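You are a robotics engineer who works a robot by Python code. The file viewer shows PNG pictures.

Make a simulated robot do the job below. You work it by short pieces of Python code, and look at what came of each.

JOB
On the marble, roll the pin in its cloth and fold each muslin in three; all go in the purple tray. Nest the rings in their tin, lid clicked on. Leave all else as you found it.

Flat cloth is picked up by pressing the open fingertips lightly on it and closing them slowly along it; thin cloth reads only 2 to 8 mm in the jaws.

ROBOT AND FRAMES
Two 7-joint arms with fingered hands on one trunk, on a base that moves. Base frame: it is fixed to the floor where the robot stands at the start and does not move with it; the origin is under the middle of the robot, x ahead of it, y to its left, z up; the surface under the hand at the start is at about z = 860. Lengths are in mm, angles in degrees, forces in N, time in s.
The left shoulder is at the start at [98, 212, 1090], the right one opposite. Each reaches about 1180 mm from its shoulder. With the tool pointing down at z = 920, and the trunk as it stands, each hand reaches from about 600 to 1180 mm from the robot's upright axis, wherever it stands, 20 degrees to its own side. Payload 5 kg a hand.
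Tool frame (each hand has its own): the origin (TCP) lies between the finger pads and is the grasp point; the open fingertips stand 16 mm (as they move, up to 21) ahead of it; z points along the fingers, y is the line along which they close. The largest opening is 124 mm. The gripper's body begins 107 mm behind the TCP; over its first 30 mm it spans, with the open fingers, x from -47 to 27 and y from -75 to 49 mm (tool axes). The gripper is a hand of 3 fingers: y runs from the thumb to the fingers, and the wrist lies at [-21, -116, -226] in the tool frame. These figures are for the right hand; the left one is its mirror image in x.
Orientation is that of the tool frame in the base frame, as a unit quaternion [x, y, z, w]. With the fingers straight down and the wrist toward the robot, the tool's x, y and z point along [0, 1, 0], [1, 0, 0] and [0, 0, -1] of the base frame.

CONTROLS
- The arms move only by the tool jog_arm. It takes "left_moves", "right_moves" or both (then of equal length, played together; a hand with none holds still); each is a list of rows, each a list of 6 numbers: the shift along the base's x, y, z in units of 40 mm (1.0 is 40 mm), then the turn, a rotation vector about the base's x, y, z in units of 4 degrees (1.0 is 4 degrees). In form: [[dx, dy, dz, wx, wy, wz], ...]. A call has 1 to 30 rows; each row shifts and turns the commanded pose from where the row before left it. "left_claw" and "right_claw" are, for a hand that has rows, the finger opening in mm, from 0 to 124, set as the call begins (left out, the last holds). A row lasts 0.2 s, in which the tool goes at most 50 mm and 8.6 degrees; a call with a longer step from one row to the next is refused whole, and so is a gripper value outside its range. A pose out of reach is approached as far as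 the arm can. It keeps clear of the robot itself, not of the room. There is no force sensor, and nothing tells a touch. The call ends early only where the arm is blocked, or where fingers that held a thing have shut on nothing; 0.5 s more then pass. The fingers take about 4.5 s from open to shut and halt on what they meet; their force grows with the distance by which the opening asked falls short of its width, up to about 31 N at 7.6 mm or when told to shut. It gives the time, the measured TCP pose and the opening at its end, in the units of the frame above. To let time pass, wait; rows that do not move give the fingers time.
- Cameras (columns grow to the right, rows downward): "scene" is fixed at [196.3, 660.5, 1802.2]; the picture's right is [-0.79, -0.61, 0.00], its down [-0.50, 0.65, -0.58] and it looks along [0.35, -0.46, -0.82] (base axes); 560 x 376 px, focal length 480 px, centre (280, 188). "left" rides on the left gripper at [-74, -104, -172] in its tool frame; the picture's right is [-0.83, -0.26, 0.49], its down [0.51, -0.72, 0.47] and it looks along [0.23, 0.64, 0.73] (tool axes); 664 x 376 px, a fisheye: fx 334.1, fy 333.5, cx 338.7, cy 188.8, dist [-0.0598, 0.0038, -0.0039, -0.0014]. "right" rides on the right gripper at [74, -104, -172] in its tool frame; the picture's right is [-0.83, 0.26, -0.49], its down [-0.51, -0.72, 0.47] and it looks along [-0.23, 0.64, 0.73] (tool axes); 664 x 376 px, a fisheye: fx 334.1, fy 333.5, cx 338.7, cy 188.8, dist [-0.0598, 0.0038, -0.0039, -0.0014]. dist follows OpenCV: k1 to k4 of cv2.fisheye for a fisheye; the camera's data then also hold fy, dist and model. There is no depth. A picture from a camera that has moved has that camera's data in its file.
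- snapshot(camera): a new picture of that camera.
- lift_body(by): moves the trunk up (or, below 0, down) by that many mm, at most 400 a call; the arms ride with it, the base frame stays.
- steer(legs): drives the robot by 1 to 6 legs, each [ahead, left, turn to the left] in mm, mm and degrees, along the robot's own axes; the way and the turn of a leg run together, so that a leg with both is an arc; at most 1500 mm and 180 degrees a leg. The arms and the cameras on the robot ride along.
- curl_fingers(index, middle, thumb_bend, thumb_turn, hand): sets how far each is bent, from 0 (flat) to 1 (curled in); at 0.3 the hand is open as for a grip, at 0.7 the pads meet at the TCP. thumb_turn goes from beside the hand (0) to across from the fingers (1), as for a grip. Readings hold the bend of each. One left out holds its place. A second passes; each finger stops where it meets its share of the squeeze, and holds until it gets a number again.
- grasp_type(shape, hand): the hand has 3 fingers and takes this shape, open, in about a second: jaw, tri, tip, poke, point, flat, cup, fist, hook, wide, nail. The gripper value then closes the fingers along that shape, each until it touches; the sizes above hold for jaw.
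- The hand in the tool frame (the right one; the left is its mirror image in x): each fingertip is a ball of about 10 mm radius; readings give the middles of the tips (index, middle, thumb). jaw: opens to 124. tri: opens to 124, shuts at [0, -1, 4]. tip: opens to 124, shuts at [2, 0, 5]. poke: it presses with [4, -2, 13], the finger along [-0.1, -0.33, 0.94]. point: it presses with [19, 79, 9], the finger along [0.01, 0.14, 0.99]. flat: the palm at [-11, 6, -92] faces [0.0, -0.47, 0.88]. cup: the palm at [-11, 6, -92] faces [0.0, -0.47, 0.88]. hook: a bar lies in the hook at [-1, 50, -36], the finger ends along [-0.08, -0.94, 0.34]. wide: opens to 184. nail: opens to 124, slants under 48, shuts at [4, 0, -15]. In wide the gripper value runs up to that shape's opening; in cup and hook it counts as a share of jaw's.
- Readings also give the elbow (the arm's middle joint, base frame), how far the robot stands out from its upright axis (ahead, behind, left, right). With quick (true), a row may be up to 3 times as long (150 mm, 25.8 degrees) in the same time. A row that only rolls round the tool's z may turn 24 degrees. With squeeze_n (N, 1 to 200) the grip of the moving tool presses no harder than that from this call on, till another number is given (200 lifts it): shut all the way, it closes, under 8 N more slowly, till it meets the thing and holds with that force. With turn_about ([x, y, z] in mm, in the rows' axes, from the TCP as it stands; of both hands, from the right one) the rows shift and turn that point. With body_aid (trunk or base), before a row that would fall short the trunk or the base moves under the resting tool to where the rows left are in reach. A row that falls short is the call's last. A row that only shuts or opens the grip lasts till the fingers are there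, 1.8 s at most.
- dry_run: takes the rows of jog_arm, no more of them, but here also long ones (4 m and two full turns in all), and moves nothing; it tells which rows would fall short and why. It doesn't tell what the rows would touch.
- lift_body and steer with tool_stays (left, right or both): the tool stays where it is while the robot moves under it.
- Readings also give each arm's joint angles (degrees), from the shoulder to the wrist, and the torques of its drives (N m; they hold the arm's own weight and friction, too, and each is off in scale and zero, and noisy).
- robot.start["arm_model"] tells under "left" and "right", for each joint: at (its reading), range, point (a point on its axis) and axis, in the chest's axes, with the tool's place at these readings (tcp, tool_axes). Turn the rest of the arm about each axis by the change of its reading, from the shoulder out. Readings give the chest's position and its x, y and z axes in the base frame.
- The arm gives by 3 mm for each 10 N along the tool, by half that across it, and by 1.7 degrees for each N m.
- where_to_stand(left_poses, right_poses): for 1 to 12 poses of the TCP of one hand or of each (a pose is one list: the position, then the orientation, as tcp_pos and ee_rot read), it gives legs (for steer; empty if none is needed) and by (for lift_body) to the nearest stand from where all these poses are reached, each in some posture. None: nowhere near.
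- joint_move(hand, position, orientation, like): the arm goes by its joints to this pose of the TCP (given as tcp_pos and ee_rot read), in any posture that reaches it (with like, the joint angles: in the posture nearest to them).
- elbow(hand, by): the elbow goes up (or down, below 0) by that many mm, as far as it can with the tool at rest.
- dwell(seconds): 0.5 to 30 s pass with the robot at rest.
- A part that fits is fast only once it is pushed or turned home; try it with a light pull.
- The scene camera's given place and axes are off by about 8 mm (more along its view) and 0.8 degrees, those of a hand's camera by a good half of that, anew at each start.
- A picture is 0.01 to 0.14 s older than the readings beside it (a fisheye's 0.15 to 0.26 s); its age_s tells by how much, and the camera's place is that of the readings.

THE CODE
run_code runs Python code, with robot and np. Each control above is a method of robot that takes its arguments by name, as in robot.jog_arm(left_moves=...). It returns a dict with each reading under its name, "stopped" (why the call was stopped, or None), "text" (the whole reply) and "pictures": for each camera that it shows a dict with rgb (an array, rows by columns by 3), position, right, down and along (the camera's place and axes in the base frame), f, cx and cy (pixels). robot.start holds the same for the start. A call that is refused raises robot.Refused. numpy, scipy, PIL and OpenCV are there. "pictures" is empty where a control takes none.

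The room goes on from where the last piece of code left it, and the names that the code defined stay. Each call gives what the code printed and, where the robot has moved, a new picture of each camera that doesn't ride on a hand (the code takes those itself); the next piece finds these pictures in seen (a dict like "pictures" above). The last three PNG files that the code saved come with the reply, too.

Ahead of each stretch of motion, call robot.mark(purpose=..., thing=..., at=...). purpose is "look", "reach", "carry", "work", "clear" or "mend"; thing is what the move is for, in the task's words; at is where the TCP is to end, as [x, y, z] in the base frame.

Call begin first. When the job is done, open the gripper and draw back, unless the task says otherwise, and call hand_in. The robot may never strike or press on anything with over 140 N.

Request:
begin()

```text
The code runs in /workdir/runs/start0.
clock: 0.0
left_tcp_pos: [492.8, 476.2, 1016.8]
left_ee_rot: [0.708, 0.706, 0.001, -0.003]
left_grip_width: 123.5
left_shape: jaw
left_bend: [0.3, 0.3, 0.3, 0.97]
left_fingertips: [[-9.3, 70.7, 4.8], [15.6, 70.9, 4.3], [-1.0, -72.8, 2.0]]
left_joint angles: [27.8, 69.0, 47.7, 134.0, 79.6, -100.6, 27.3]
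left_joint torques: [9.49, 35.28, 9.71, -1.9, -0.51, 1.41, 0.19]
left_elbow: [101.0, 667.9, 941.2]
right_tcp_pos: [593.5, -108.3, 1045.1]
right_ee_rot: [0.709, 0.705, 0.002, 0.001]
right_grip_width: 123.8
right_shape: jaw
right_bend: [0.3, 0.3, 0.3, 0.97]
right_fingertips: [[8.3, 71.2, 3.7], [-16.2, 71.9, 5.3], [0.7, -72.6, 2.3]]
right_joint angles: [115.6, 42.0, -49.7, 134.0, 67.0, -115.2, 74.7]
right_joint torques: [28.3, 2.93, 15.12, -2.34, -1.35, 0.57, -0.05]
right_elbow: [470.0, -511.0, 1046.1]
trunk travel left (down, up): [-279.0, 284.0]
robot x, y, heading: [-1.4, 0.1, 0.2]
stands out: [690.0, 300.0, 760.0, 600.0]
chest position: [82.0, 0.2, 1102.0]
chest axes: [[0.8094, 0.0, -0.5872], [0.0, 1.0, 0.0], [0.5872, 0.0, 0.8094]]
at 0 s; pictures: scene
```

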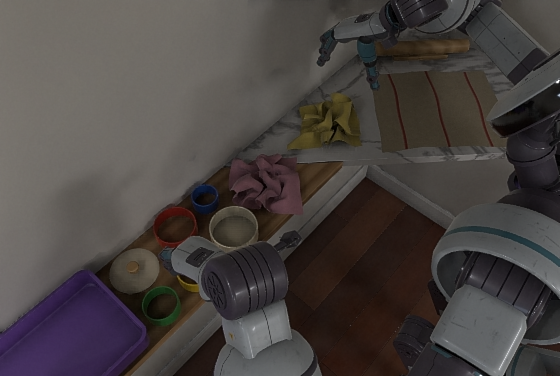

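```python
from PIL import Image
import cv2, json
print(robot.start.keys())
for k,v in robot.start.items():
    if k not in('pictures','text'): print(k, v)
def save(p,name,s=2):
    im=Image.fromarray(p['rgb']); im=im.resize((im.width*s,im.height*s),Image.LANCZOS); im.save(name)
P={}
for c in ['scene','left','right']:
    r=robot.snapshot(camera=c); p=r['pictures'][c]; P[c]=p
    print(c,{k:v for k,v in p.items() if k!='rgb'})
    save(p,c+'.png',3 if c=='scene' else 2)
```

```text
dict_keys(['stopped', 'text', 'clock', 'left_tcp_pos', 'left_ee_rot', 'left_grip_width', 'left_shape', 'left_bend', 'left_fingertips', 'left_joint angles', 'left_joint torques', 'left_elbow', 'right_tcp_pos', 'right_ee_rot', 'right_grip_width', 'right_shape', 'right_bend', 'right_fingertips', 'right_joint angles', 'right_joint torques', 'right_elbow', 'trunk travel left (down, up)', 'robot x, y, heading', 'stands out', 'chest position', 'chest axes', 'pictures', 'arm_model'])
stopped None
clock 0.0
left_tcp_pos [492.8, 476.2, 1016.8]
left_ee_rot [0.708, 0.706, 0.001, -0.003]
left_grip_width 123.5
left_shape jaw
left_bend [0.3, 0.3, 0.3, 0.97]
left_fingertips [[-9.3, 70.7, 4.8], [15.6, 70.9, 4.3], [-1.0, -72.8, 2.0]]
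left_joint angles [27.8, 69.0, 47.7, 134.0, 79.6, -100.6, 27.3]
left_joint torques [9.49, 35.28, 9.71, -1.9, -0.51, 1.41, 0.19]
left_elbow [101.0, 667.9, 941.2]
right_tcp_pos [593.5, -108.3, 1045.1]
right_ee_rot [0.709, 0.705, 0.002, 0.001]
right_grip_width 123.8
right_shape jaw
right_bend [0.3, 0.3, 0.3, 0.97]
right_fingertips [[8.3, 71.2, 3.7], [-16.2, 71.9, 5.3], [0.7, -72.6, 2.3]]
right_joint angles [115.6, 42.0, -49.7, 134.0, 67.0, -115.2, 74.7]
right_joint torques [28.3, 2.93, 15.12, -2.34, -1.35, 0.57, -0.05]
right_elbow [470.0, -511.0, 1046.1]
trunk travel left (down, up) [-279.0, 284.0]
robot x, y, heading [-1.4, 0.1, 0.2]
stands out [690.0, 300.0, 760.0, 600.0]
chest position [82.0, 0.2, 1102.0]
chest axes [[0.8094, 0.0, -0.5872], [0.0, 1.0, 0.0], [0.5872, 0.0, 0.8094]]
arm_model {'left': {'at': [27.77, 68.96, 47.71, 133.96, 79.62, -100.62, 27.35], 'range': [[-66.0, 170.0], [-23.0, 147.0], [-147.0, 147.0], [2.0, 144.0], [-164.0, 164.0], [-115.0, 115.0], [-172.0, 172.0]], 'point': [[20.0, 127.9, 0.0], [20.0, 211.7, 0.0], [44.0, 345.7, -45.6], [109.9, 667.8, -118.8], [132.4, 634.0, 21.2], [156.7, 496.8, 287.3], [209.3, 497.0, 271.1]], 'axis': [[0.0, -1.0, 0.0], [0.8848, 0.0, 0.4659], [-0.1673, -0.9333, 0.3177], [0.9471, -0.2416, -0.2111], [-0.0809, 0.4567, -0.8859], [-0.1347, -0.8857, -0.4443], [-0.9557, -0.0023, 0.2942]], 'slides': [False, False, False, False, False, False, False], 'tcp': [382.8, 476.3, 172.3], 'tool_axes': [[-0.0006, 1.0, 0.0059], [0.8102, -0.003, 0.5862], [0.5862, 0.0051, -0.8101]]}, 'right': {'at': [115.63, 41.98, -49.75, 133.96, 66.96, -115.2, 74.73], 'range': [[-66.0, 170.0], [-23.0, 147.0], [-147.0, 147.0], [2.0, 144.0], [-164.0, 164.0], [-115.0, 115.0], [-172.0, 172.0]], 'point': [[20.0, -128.0, 0.0], [20.0, -211.7, 0.0], [116.2, -307.7,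 46.1], [347.1, -511.4, 182.7], [321.6, -391.2, 261.2], [220.9, -129.1, 367.9], [273.6, -129.3, 352.0]], 'axis': [[0.0, -1.0, 0.0], [0.4326, 0.0, -0.9016], [0.6702, -0.6689, 0.3216], [-0.7199, -0.4803, 0.5011], [-0.3351, 0.8727, 0.3551], [0.2777, -0.2687, 0.9223], [0.9573, -0.0027, -0.289]], 'slides': [False, False, False, False, False, False, False], 'tcp': [447.7, -108.2, 254.4], 'tool_axes': [[0.0042, 1.0, 0.0045], [0.8069, -0.0061, 0.5906], [0.5906, 0.0012, -0.807]]}}
scene {'position': array([ 196.3,  660.5, 1802.2]), 'right': array([-0.7944, -0.6073,  0.    ]), 'down': array([-0.4958,  0.6486, -0.5775]), 'along': array([ 0.3507, -0.4588, -0.8164]), 'f': 480.3, 'cx': 280.0, 'cy': 188.0, 'age_s': 0.029}
left {'position': array([ 389. ,  402.3, 1188.9]), 'right': array([-0.2657, -0.8268, -0.4958]), 'down': array([-0.7208,  0.5119, -0.4674]), 'along': array([ 0.6402,  0.2333, -0.732 ]), 'f': 334.1, 'cx': 338.7, 'cy': 188.8, 'fy': 333.5, 'dist': array([-0.0598,  0.0038, -0.0039, -0.0014]), 'model': 'fisheye', 'age_s': 0.247}
right {'position': array([ 489.6,  -33.8, 1216.7]), 'right': array([ 0.2548, -0.8324,  0.4921]), 'down': array([-0.7233, -0.5018, -0.4744]), 'along': array([ 0.6419, -0.2351, -0.7299]), 'f': 334.1, 'cx': 338.7, 'cy': 188.8, 'fy': 333.5, 'dist': array([-0.0598,  0.0038, -0.0039, -0.0014]), 'model': 'fisheye', 'age_s': 0.176}
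at 0 s; pictures: scene.png, left.png, right.png
```

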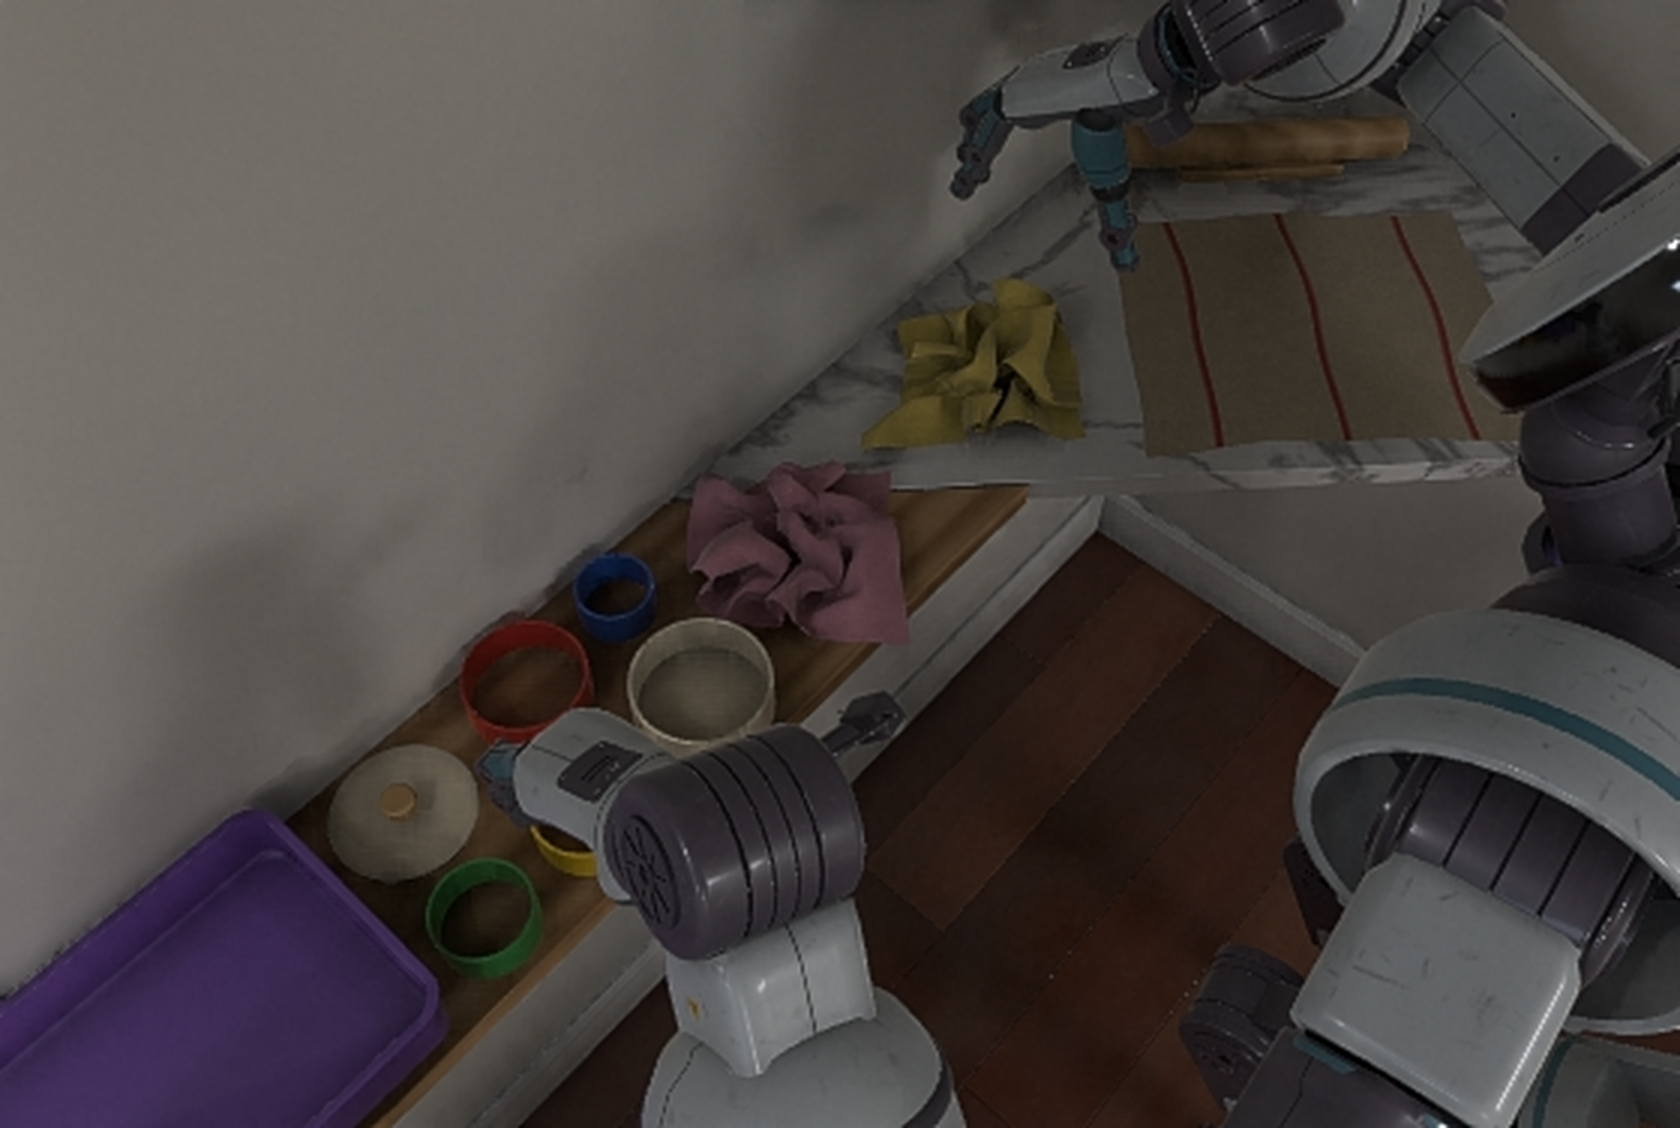

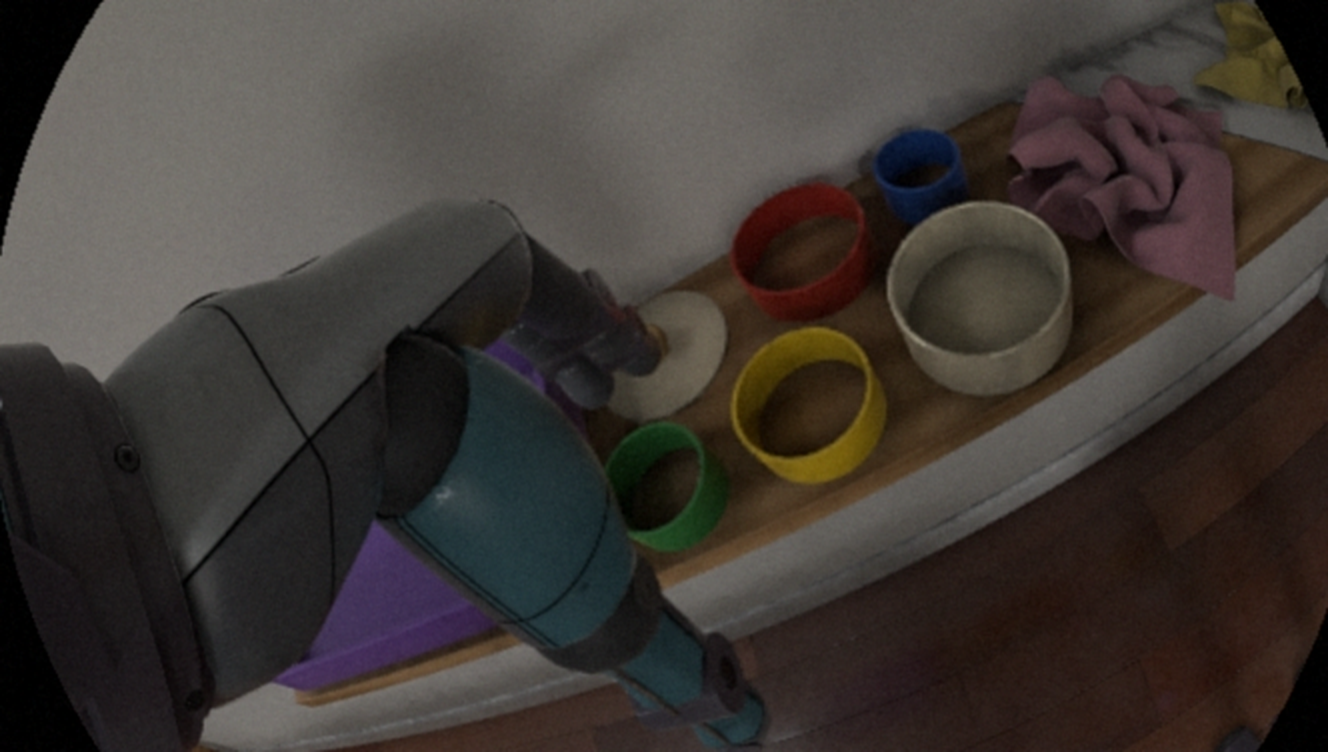

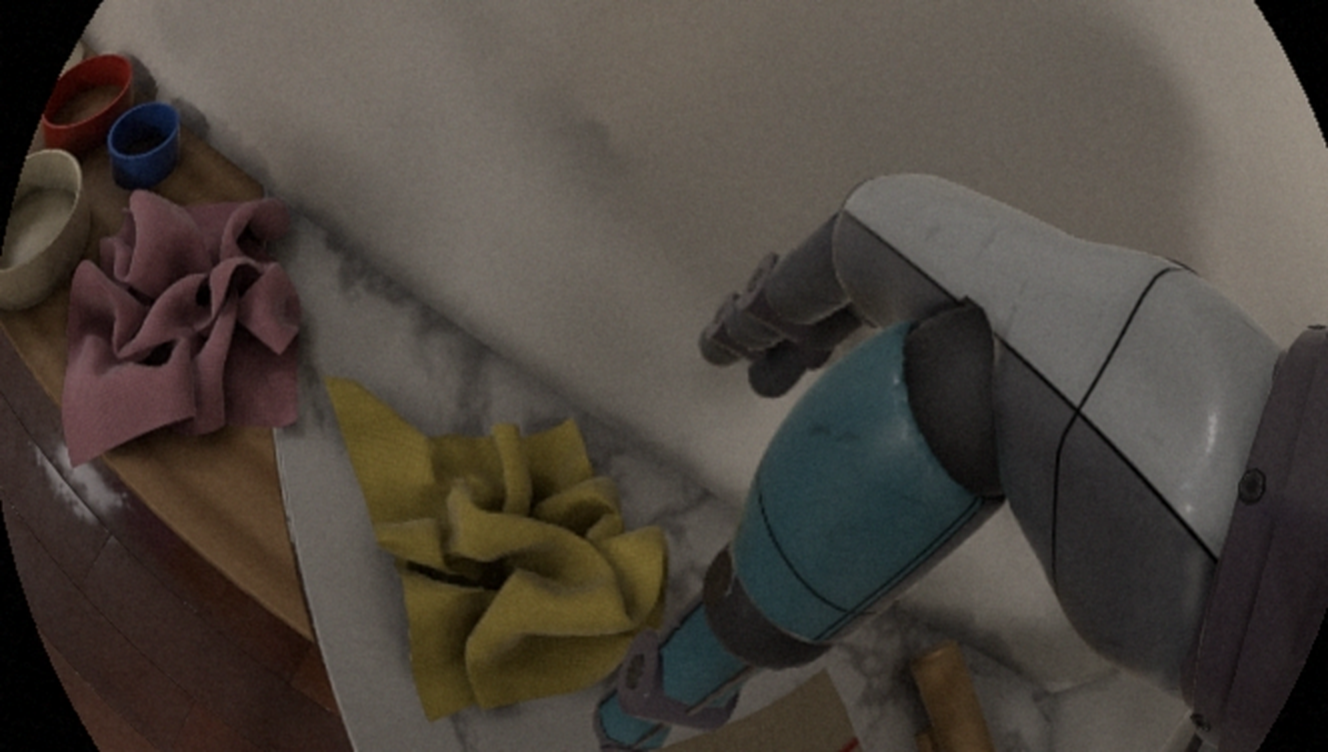

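```python
from scipy.spatial.transform import Rotation as Rot
from PIL import ImageDraw
def proj(p,X):
    X=np.asarray(X,float); d=X-np.array(p['position'])
    x=d@np.array(p['right']); y=d@np.array(p['down']); z=d@np.array(p['along'])
    if p.get('model')=='fisheye':
        r=np.hypot(x,y); th=np.arctan2(r,z); k=p['dist']
        td=th*(1+k[0]*th**2+k[1]*th**4+k[2]*th**6+k[3]*th**8)
        s=td/np.maximum(r,1e-9)
        u=p['cx']+p['f']*x*s; v=p['cy']+p['fy']*y*s
        bad=th>1.25
    else:
        u=p['cx']+p['f']*x/z; v=p['cy']+p['f']*y/z; bad=z<=0
    u=np.where(bad,-1000,u); v=np.where(bad,-1000,v)
    return np.stack([u,v],-1)
def ray(p,u,v):
    if p.get('model')=='fisheye':
        a=(u-p['cx'])/p['f']; b=(v-p['cy'])/p['fy']; td=np.hypot(a,b); k=p['dist']; th=td
        for i in range(30):
            f=th*(1+k[0]*th**2+k[1]*th**4+k[2]*th**6+k[3]*th**8)-td
            df=1+3*k[0]*th**2+5*k[1]*th**4+7*k[2]*th**6+9*k[3]*th**8
            th-=f/df
        s=np.sin(th)/max(td,1e-9); d=np.array([a*s,b*s,np.cos(th)])
    else:
        d=np.array([(u-p['cx'])/p['f'],(v-p['cy'])/p['f'],1.])
    w=d[0]*np.array(p['right'])+d[1]*np.array(p['down'])+d[2]*np.array(p['along'])
    return w/np.linalg.norm(w)
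def hit(p,u,v,z):
    d=ray(p,u,v); o=np.array(p['position']); return o+d*(z-o[2])/d[2]
def tri(*obs):
    A=np.zeros((3,3)); b=np.zeros(3)
    for p,u,v in obs:
        d=ray(p,u,v); M=np.eye(3)-np.outer(d,d); A+=M; b+=M@np.array(p['position'])
    X=np.linalg.solve(A,b)
    err=[np.linalg.norm(np.cross(X-np.array(p['position']),ray(p,u,v))) for p,u,v in obs]
    return X.round(1),np.round(err,1)
def bright(a,g=1.6):
    a=a.astype(np.float32)/255; a=np.clip(a*g,0,1)**0.85
    return (a*255).astype(np.uint8)
def ortho(p,z,xr,yr,s=1.0,name=None,grid=50,g=1.6):
    # image: up=+x, left=+y
    xs=np.arange(xr[1],xr[0],-1/s); ys=np.arange(yr[1],yr[0],-1/s)
    XX,YY=np.meshgrid(xs,ys,indexing='ij')
    uv=proj(p,np.stack([XX,YY,np.full_like(XX,z)],-1)).astype(np.float32)
    im=cv2.remap(p['rgb'],uv[...,0],uv[...,1],cv2.INTER_CUBIC)
    im=Image.fromarray(bright(im,g))
    if grid:
        d=ImageDraw.Draw(im,'RGBA')
        for x in range(int(np.ceil(xr[0]/grid))*grid,int(xr[1])+1,grid):
            r=(xr[1]-x)*s; d.line([(0,r),(im.width,r)],fill=(0,255,255,50)); d.text((2,r),str(x),fill=(255,255,0,255))
        for y in range(int(np.ceil(yr[0]/grid))*grid,int(yr[1])+1,grid):
            c=(yr[1]-y)*s; d.line([(c,0),(c,im.height)],fill=(0,255,255,50)); d.text((c+2,2),str(y),fill=(255,255,0,255))
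    if name: im.save(name)
    return im
def save(p,name,s=2,box=None,g=1.6):
    im=Image.fromarray(bright(p['rgb'],g))
    if box: im=im.crop(box)
    im=im.resize((int(im.width*s),int(im.height*s)),Image.LANCZOS); im.save(name)
P0=dict(P)
ortho(P['scene'],860,(100,1000),(-700,1000),1,'o1.png')
ortho(P['left'],860,(300,1000),(-300,1000),1.3,'o2.png')
ortho(P['right'],860,(300,1000),(-600,500),1.4,'o3.png')
```

```text
at 0 s; pictures: o1.png, o2.png, o3.png
```

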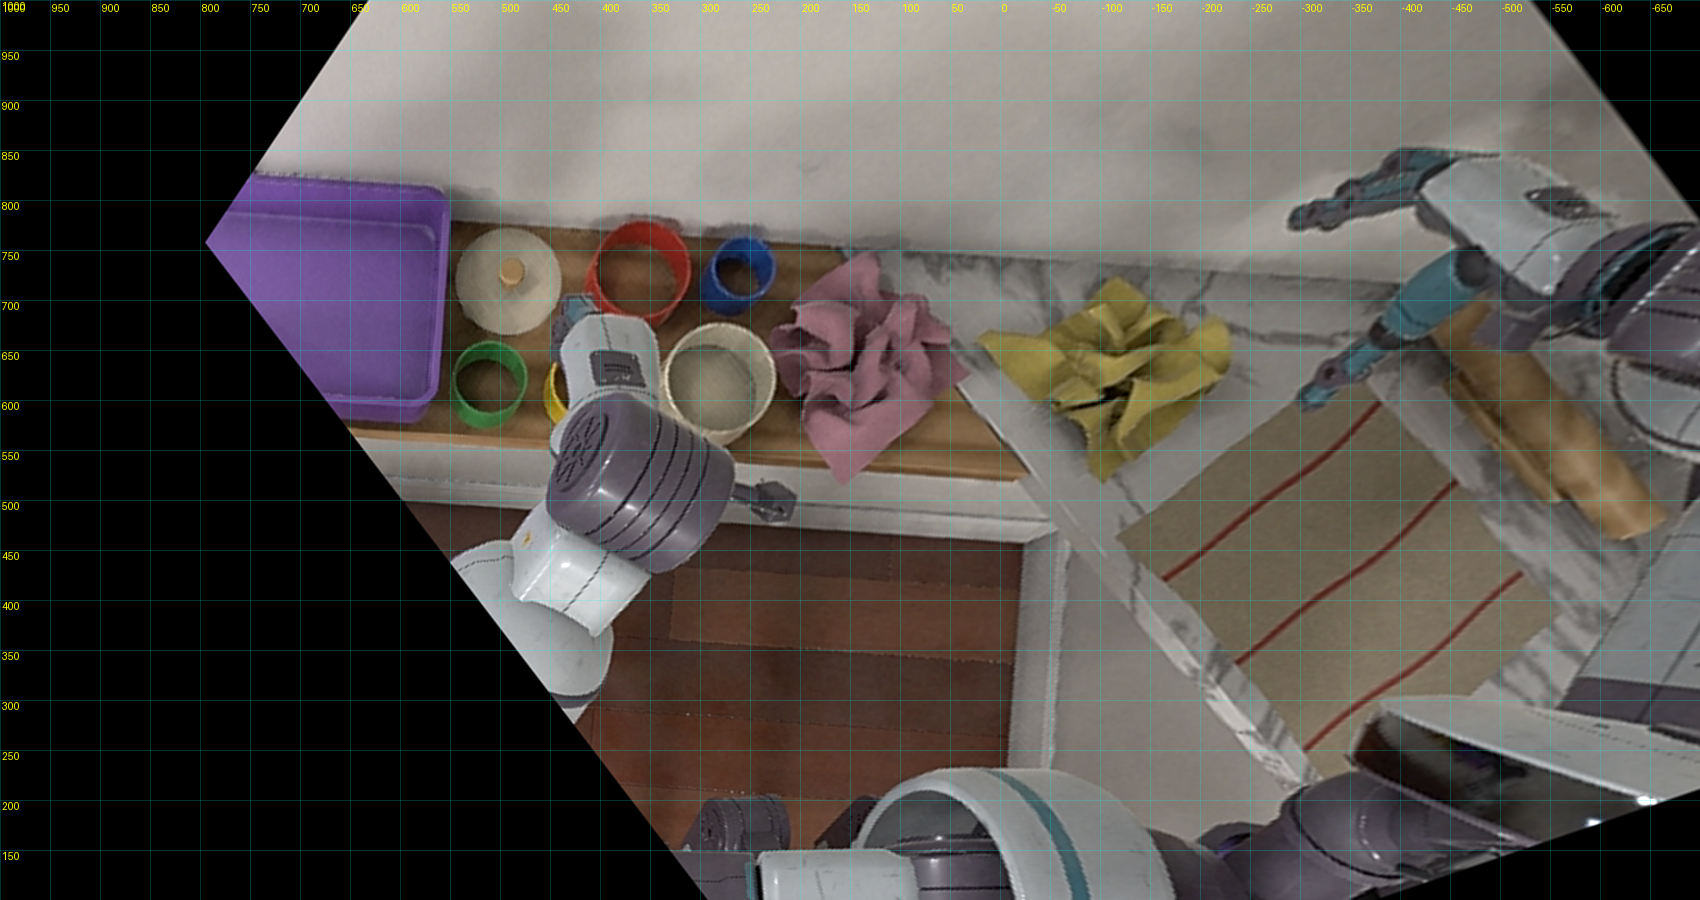

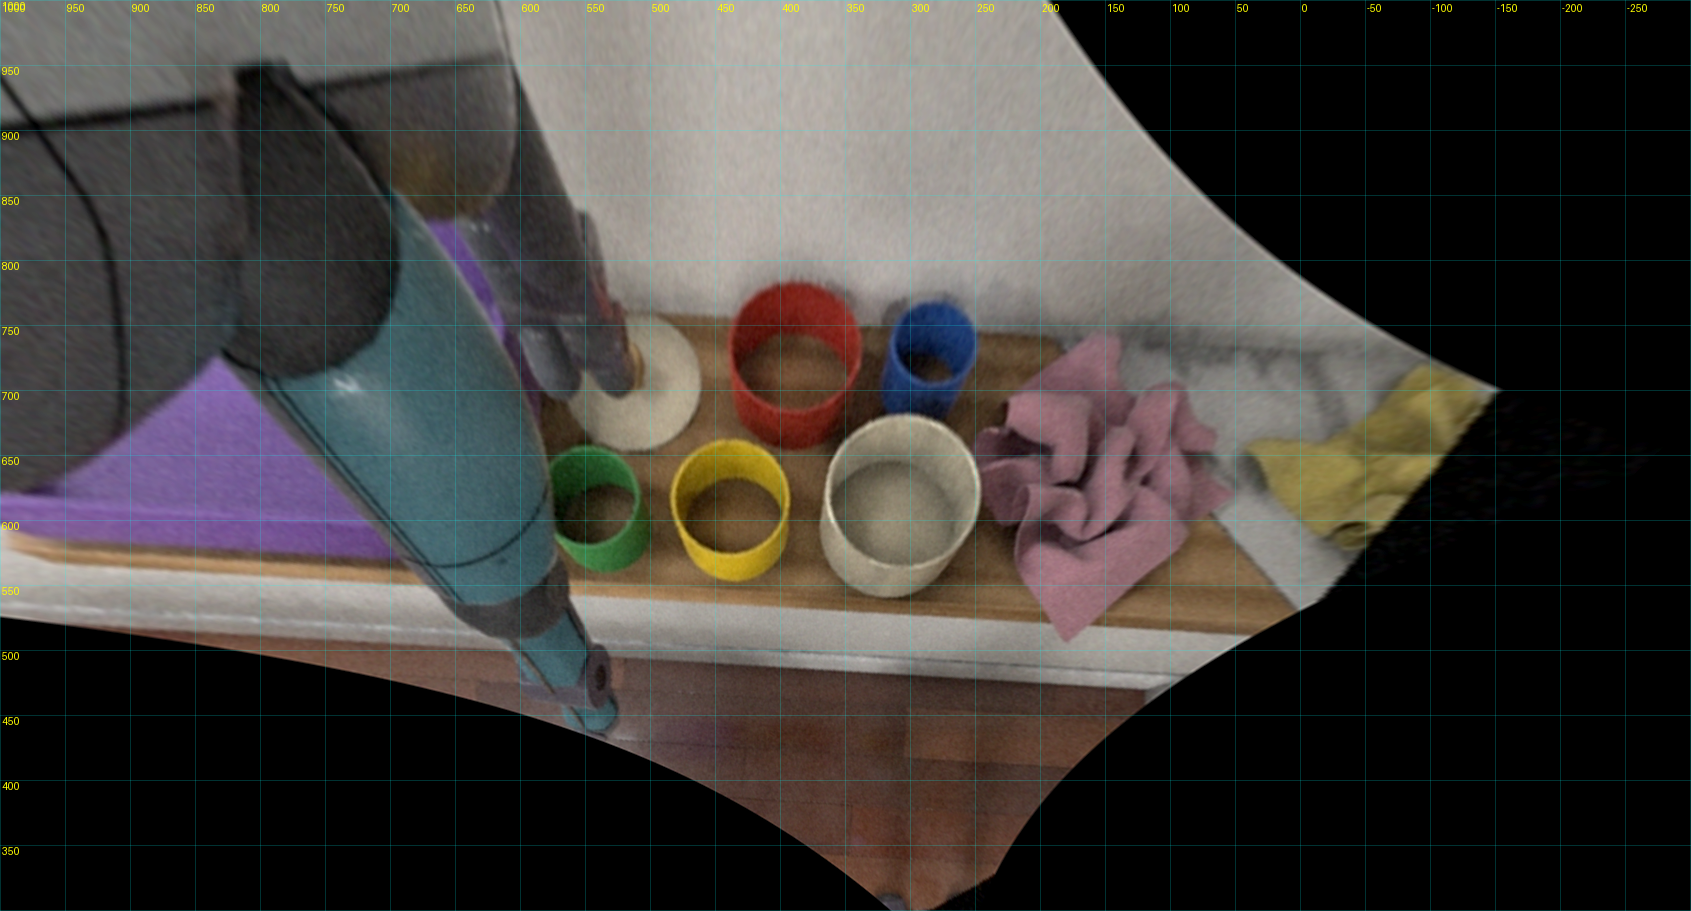

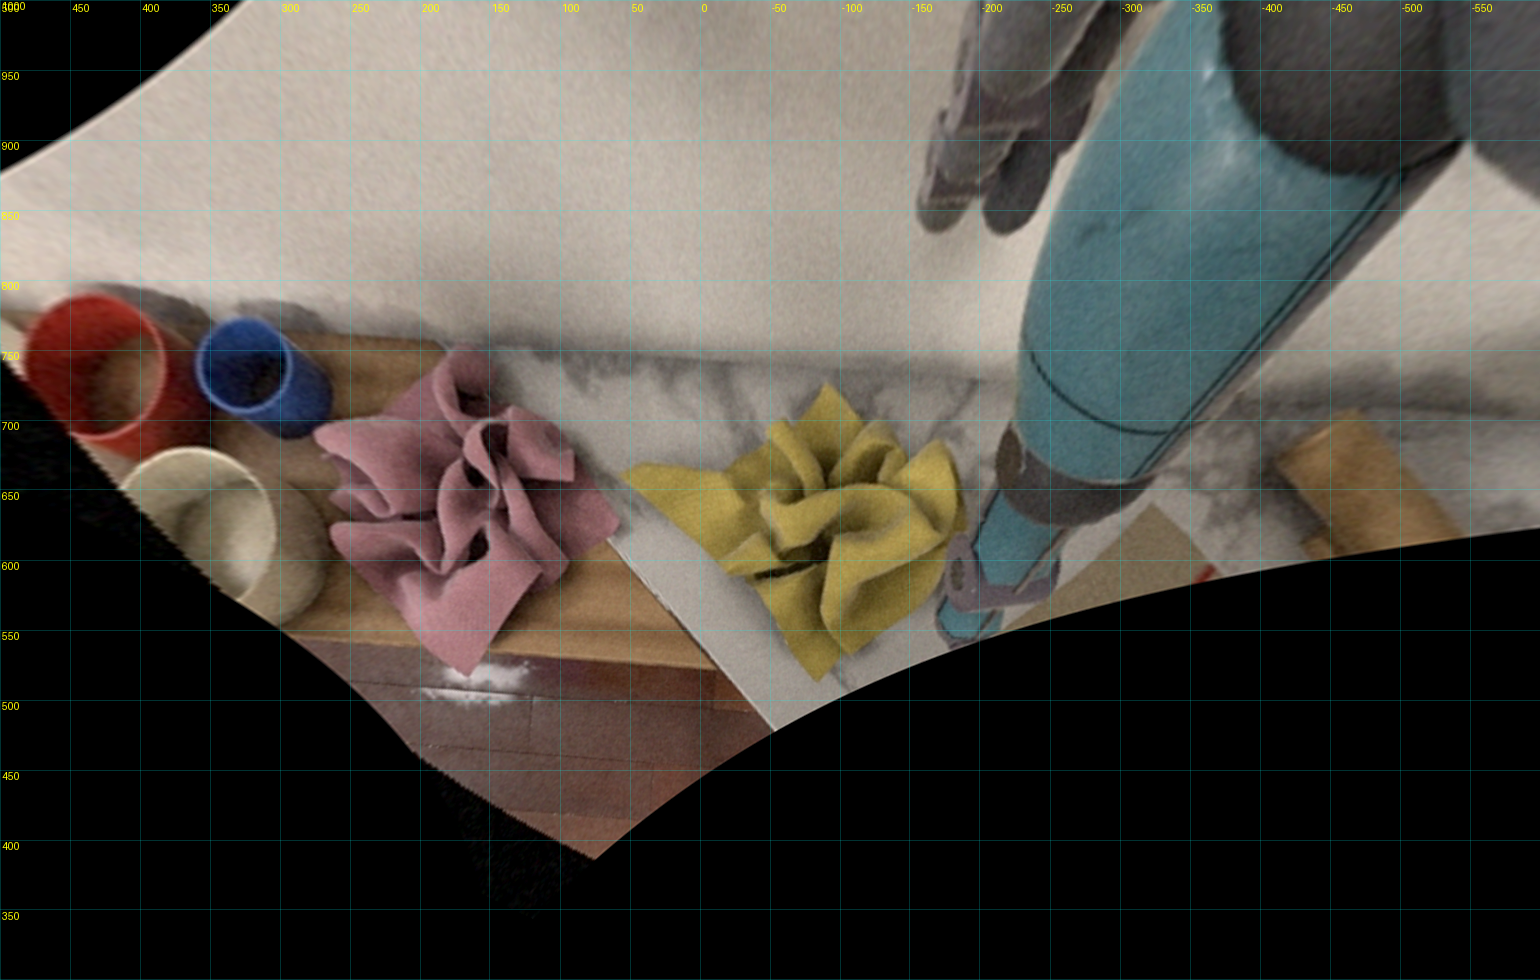

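```python
import time
def snap(c,n=1):
    ps=[robot.snapshot(camera=c)['pictures'][c] for i in range(n)]
    p=dict(ps[-1])
    if n>1: p['rgb']=np.mean([q['rgb'].astype(np.float32) for q in ps],0).round().astype(np.uint8)
    return p
t=time.time()
a=snap('scene'); b=snap('scene'); print(time.time()-t, np.abs(a['rgb'].astype(float)-b['rgb']).mean())
r=robot.snapshot(camera='scene'); print(r['text'])
save(a,'a.png',7,(330,0,560,180),g=2.0)
save(a,'b.png',7,(90,80,380,330),g=2.0)
```

```text
0.8027124404907227 0.7755429964539007
taken
at 0 s; pictures: a.png
```

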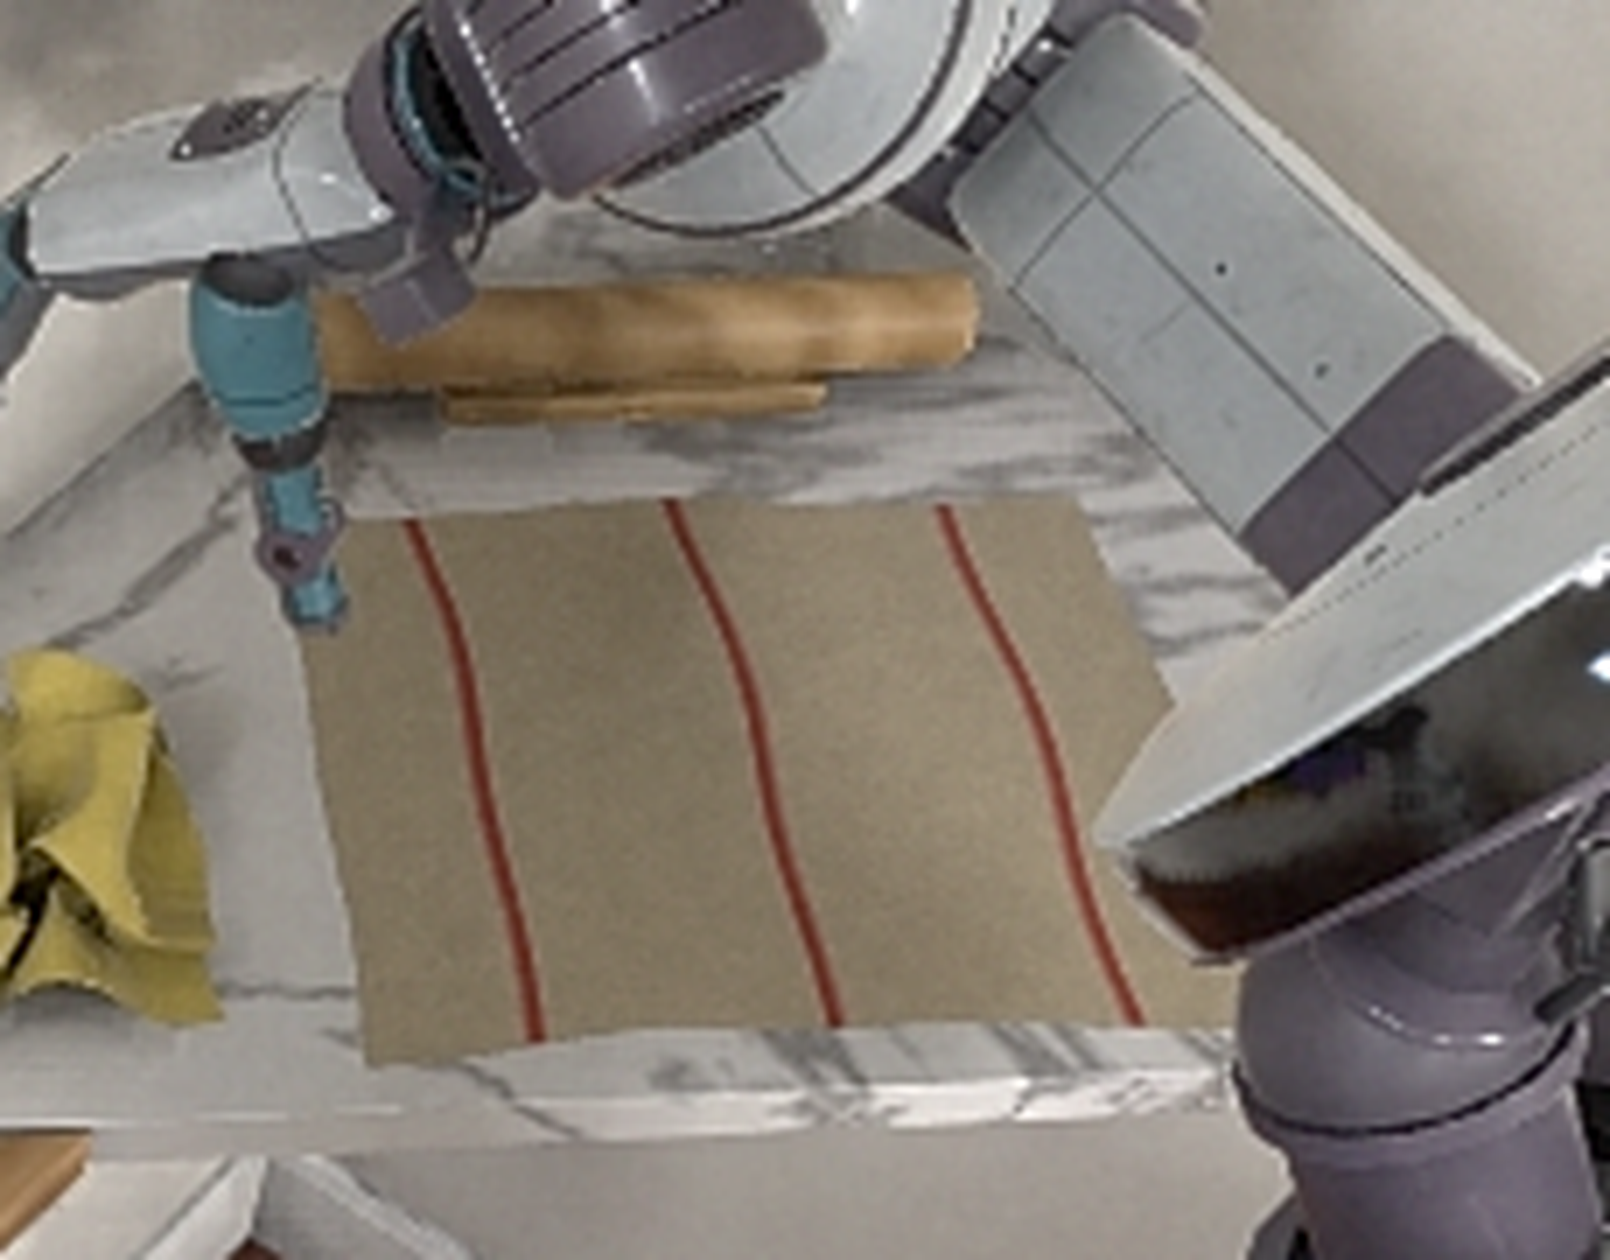

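```python
S0=snap('scene',4); L0=snap('left',6); R0=snap('right',6)
st=robot.start
def tips(st,h):
    R=Rot.from_quat(st[h+'_ee_rot']).as_matrix()
    return np.array(st[h+'_tcp_pos'])+np.array(st[h+'_fingertips'])@R.T
def draw(p,pts,name,s=2,box=None,rad=None,g=1.6,lines=()):
    im=Image.fromarray(bright(p['rgb'],g))
    if box is None: box=(0,0,im.width,im.height)
    im=im.crop(box); im=im.resize((int(im.width*s),int(im.height*s)),Image.LANCZOS)
    d=ImageDraw.Draw(im)
    for X in pts:
        u,v=proj(p,X); u=(u-box[0]+0.5)*s; v=(v-box[1]+0.5)*s
        r=3 if rad is None else rad*p['f']/np.linalg.norm(np.array(X)-p['position'])*s
        d.ellipse([u-r,v-r,u+r,v+r],outline=(0,255,0))
    for ln in lines:
        uv=(proj(p,np.array(ln))-np.array(box[:2])+0.5)*s
        uv=[tuple(q) for q in uv if q[0]>-500*s]
        if len(uv)>1: d.line(uv,fill=(0,255,255))
    im.save(name)
draw(S0,list(tips(st,'left'))+list(tips(st,'right')),'a.png',3,rad=10)
draw(L0,tips(st,'left'),'b.png',2.4,rad=10)
draw(R0,tips(st,'right'),'c.png',2.4,rad=10)
```

```text
at 0 s; pictures: a.png, b.png, c.png
```

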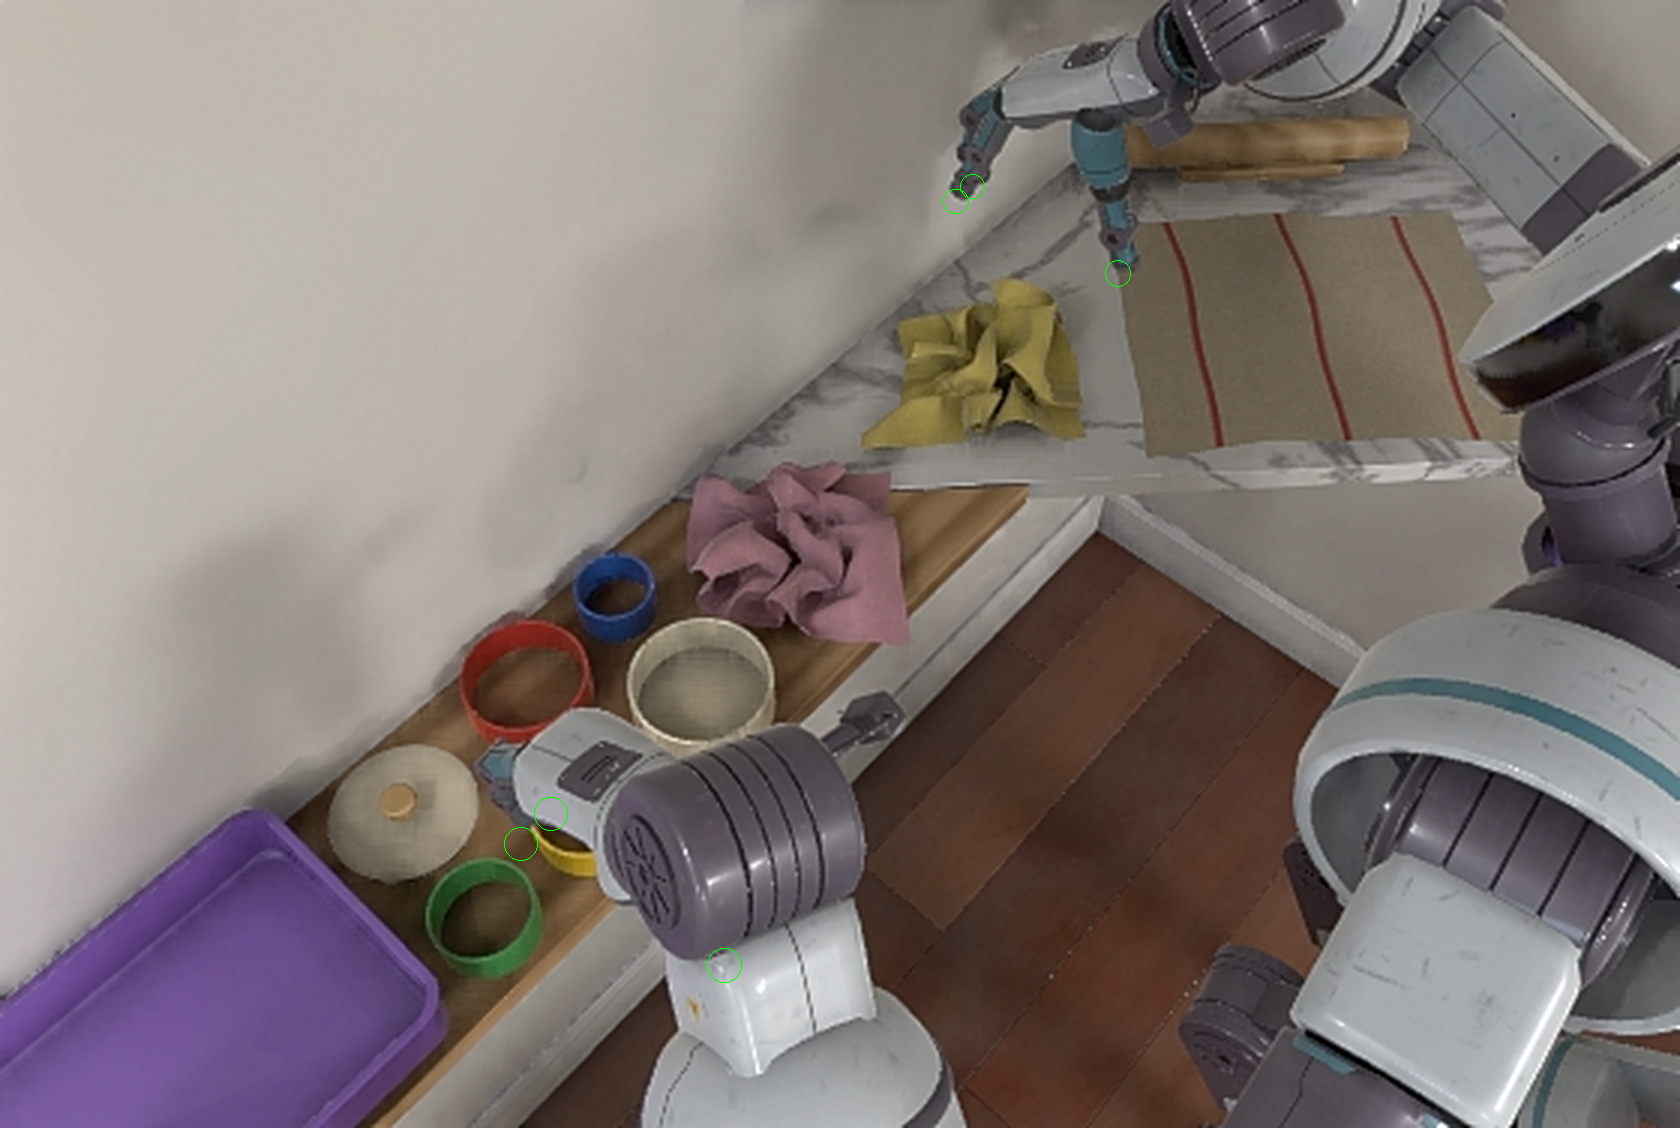

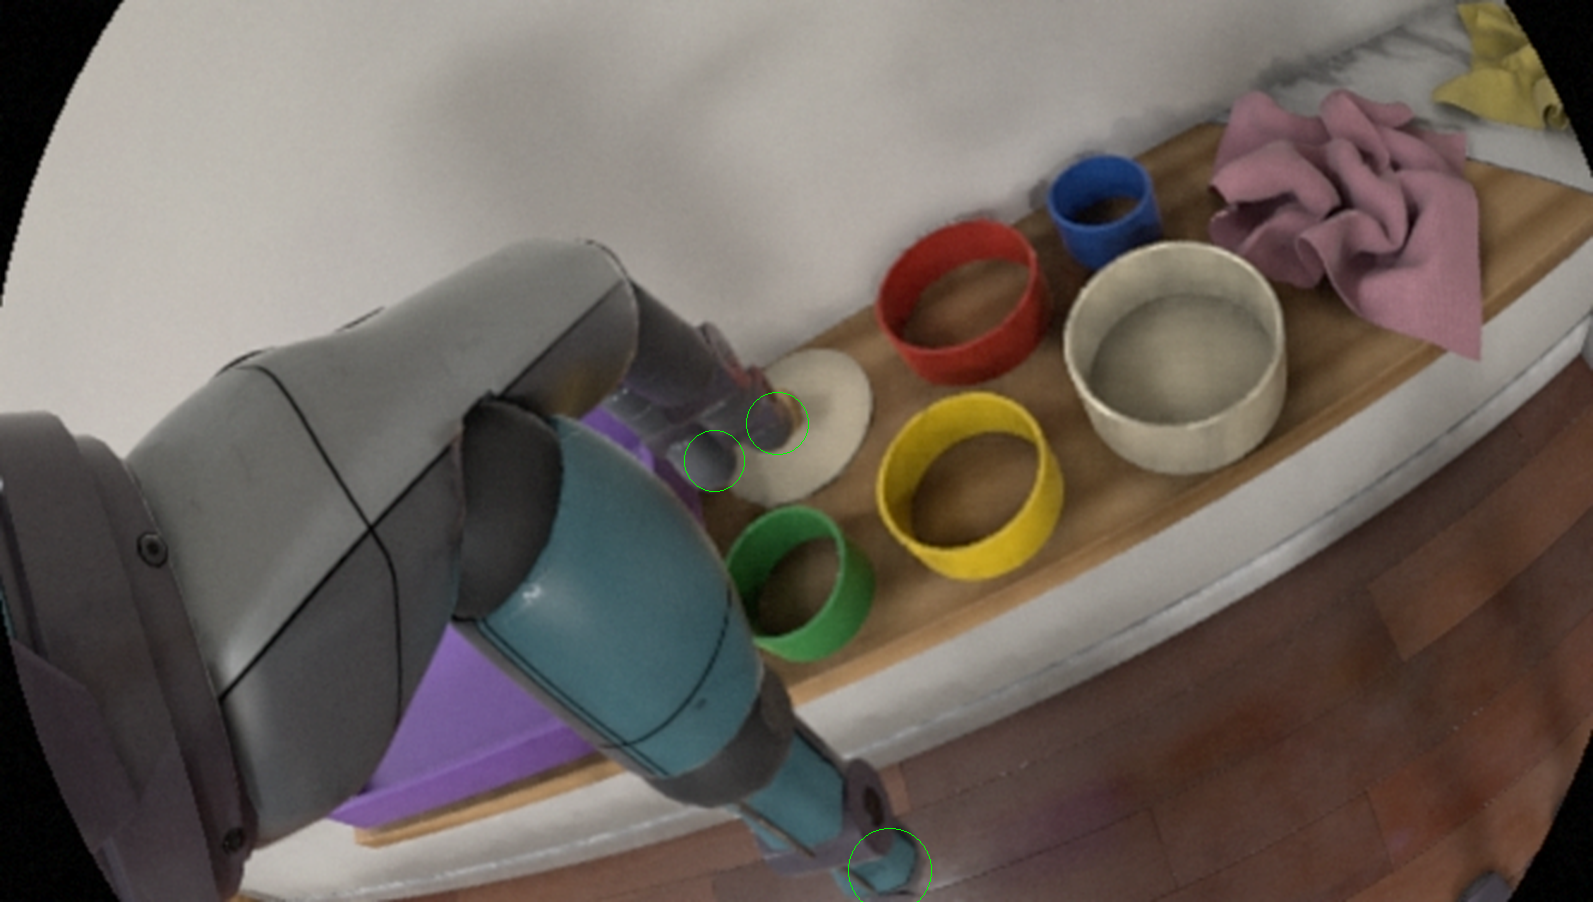

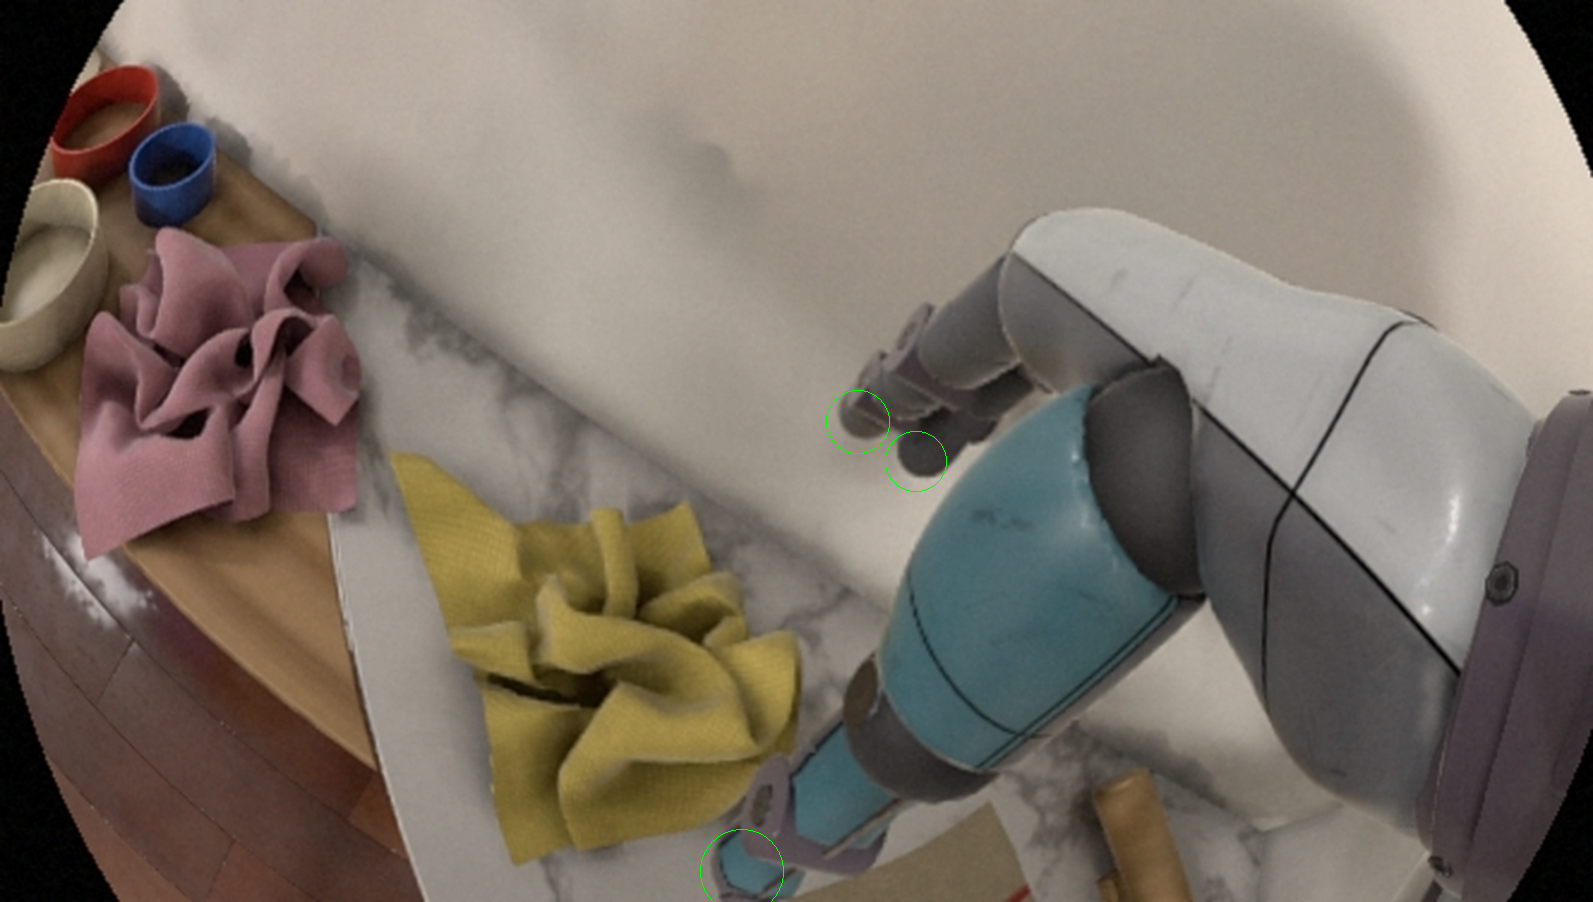

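```python
from scipy.optimize import least_squares
def corr(p,c):
    # c: rotvec (deg, camera axes), shift (mm, camera axes)
    q=dict(p); M=np.stack([p['right'],p['down'],p['along']],1).astype(float)
    U,_,Vt=np.linalg.svd(M); M=U@Vt
    M2=M@Rot.from_rotvec(np.radians(c[:3])).as_matrix()
    q['right'],q['down'],q['along']=M2[:,0],M2[:,1],M2[:,2]
    q['position']=np.array(p['position'])+M@np.array(c[3:6]); return q
def px(u,v,s,box=(0,0)): return np.array([u/s-0.5+box[0],v/s-0.5+box[1]])
VIEWS={'S0':('scene',S0),'L0':('left',L0),'R0':('right',R0)}
OBS={ # name: (zprior or None, {view:(uv)})
 'pinkN':(None,{'S0':px(908,643,3),'L0':px(1479,359,2.4),'R0':px(87,560,2.4)}),
 'pinkM':('t',{'S0':px(890,472,3),'L0':px(1466,133,2.4),'R0':px(355,508,2.4)}),
 'yelL':(None,{'S0':px(862,440,3),'L0':px(1433,97,2.4),'R0':px(390,453,2.4)}),
 'yelN':(None,{'S0':px(1085,436,3),'R0':px(515,865,2.4)}),
 'yelF':(None,{'S0':px(898,322,3),'R0':px(688,502,2.4)}),
 'jF':('t',{'S0':px(1029,487,3),'R0':px(378,770,2.4)}),
 'jB':('t',{'S0':px(672,499,3),'L0':px(1215,121,2.4),'R0':px(317,236,2.4)}),
}
KNOWN=[]
tr=tips(st,'right'); tl=tips(st,'left')
KNOWN+=[('R0',tr[0],px(864,414,2.4),1.5),('R0',tr[1],px(922,452,2.4),1.5),('R0',tr[2],px(745,865,2.4),3),
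 ('L0',tl[0],px(769,424,2.4),1.5),('L0',tl[1],px(708,462,2.4),1.5),('L0',tl[2],px(885,865,2.4),3),
 ('S0',tr[0],px(963,185,3),1.5),('S0',tr[1],px(978,171,3),1.5),('S0',tr[2],px(1124,258,3),1.5)]
# rim points (outer edge of top rims)
save(L0,'a.png',4.5,(290,50,560,290))
save(S0,'b.png',8,(100,170,280,335))
save(R0,'c.png',7,(0,10,160,170))
```

```text
at 0 s; pictures: a.png, b.png, c.png
```

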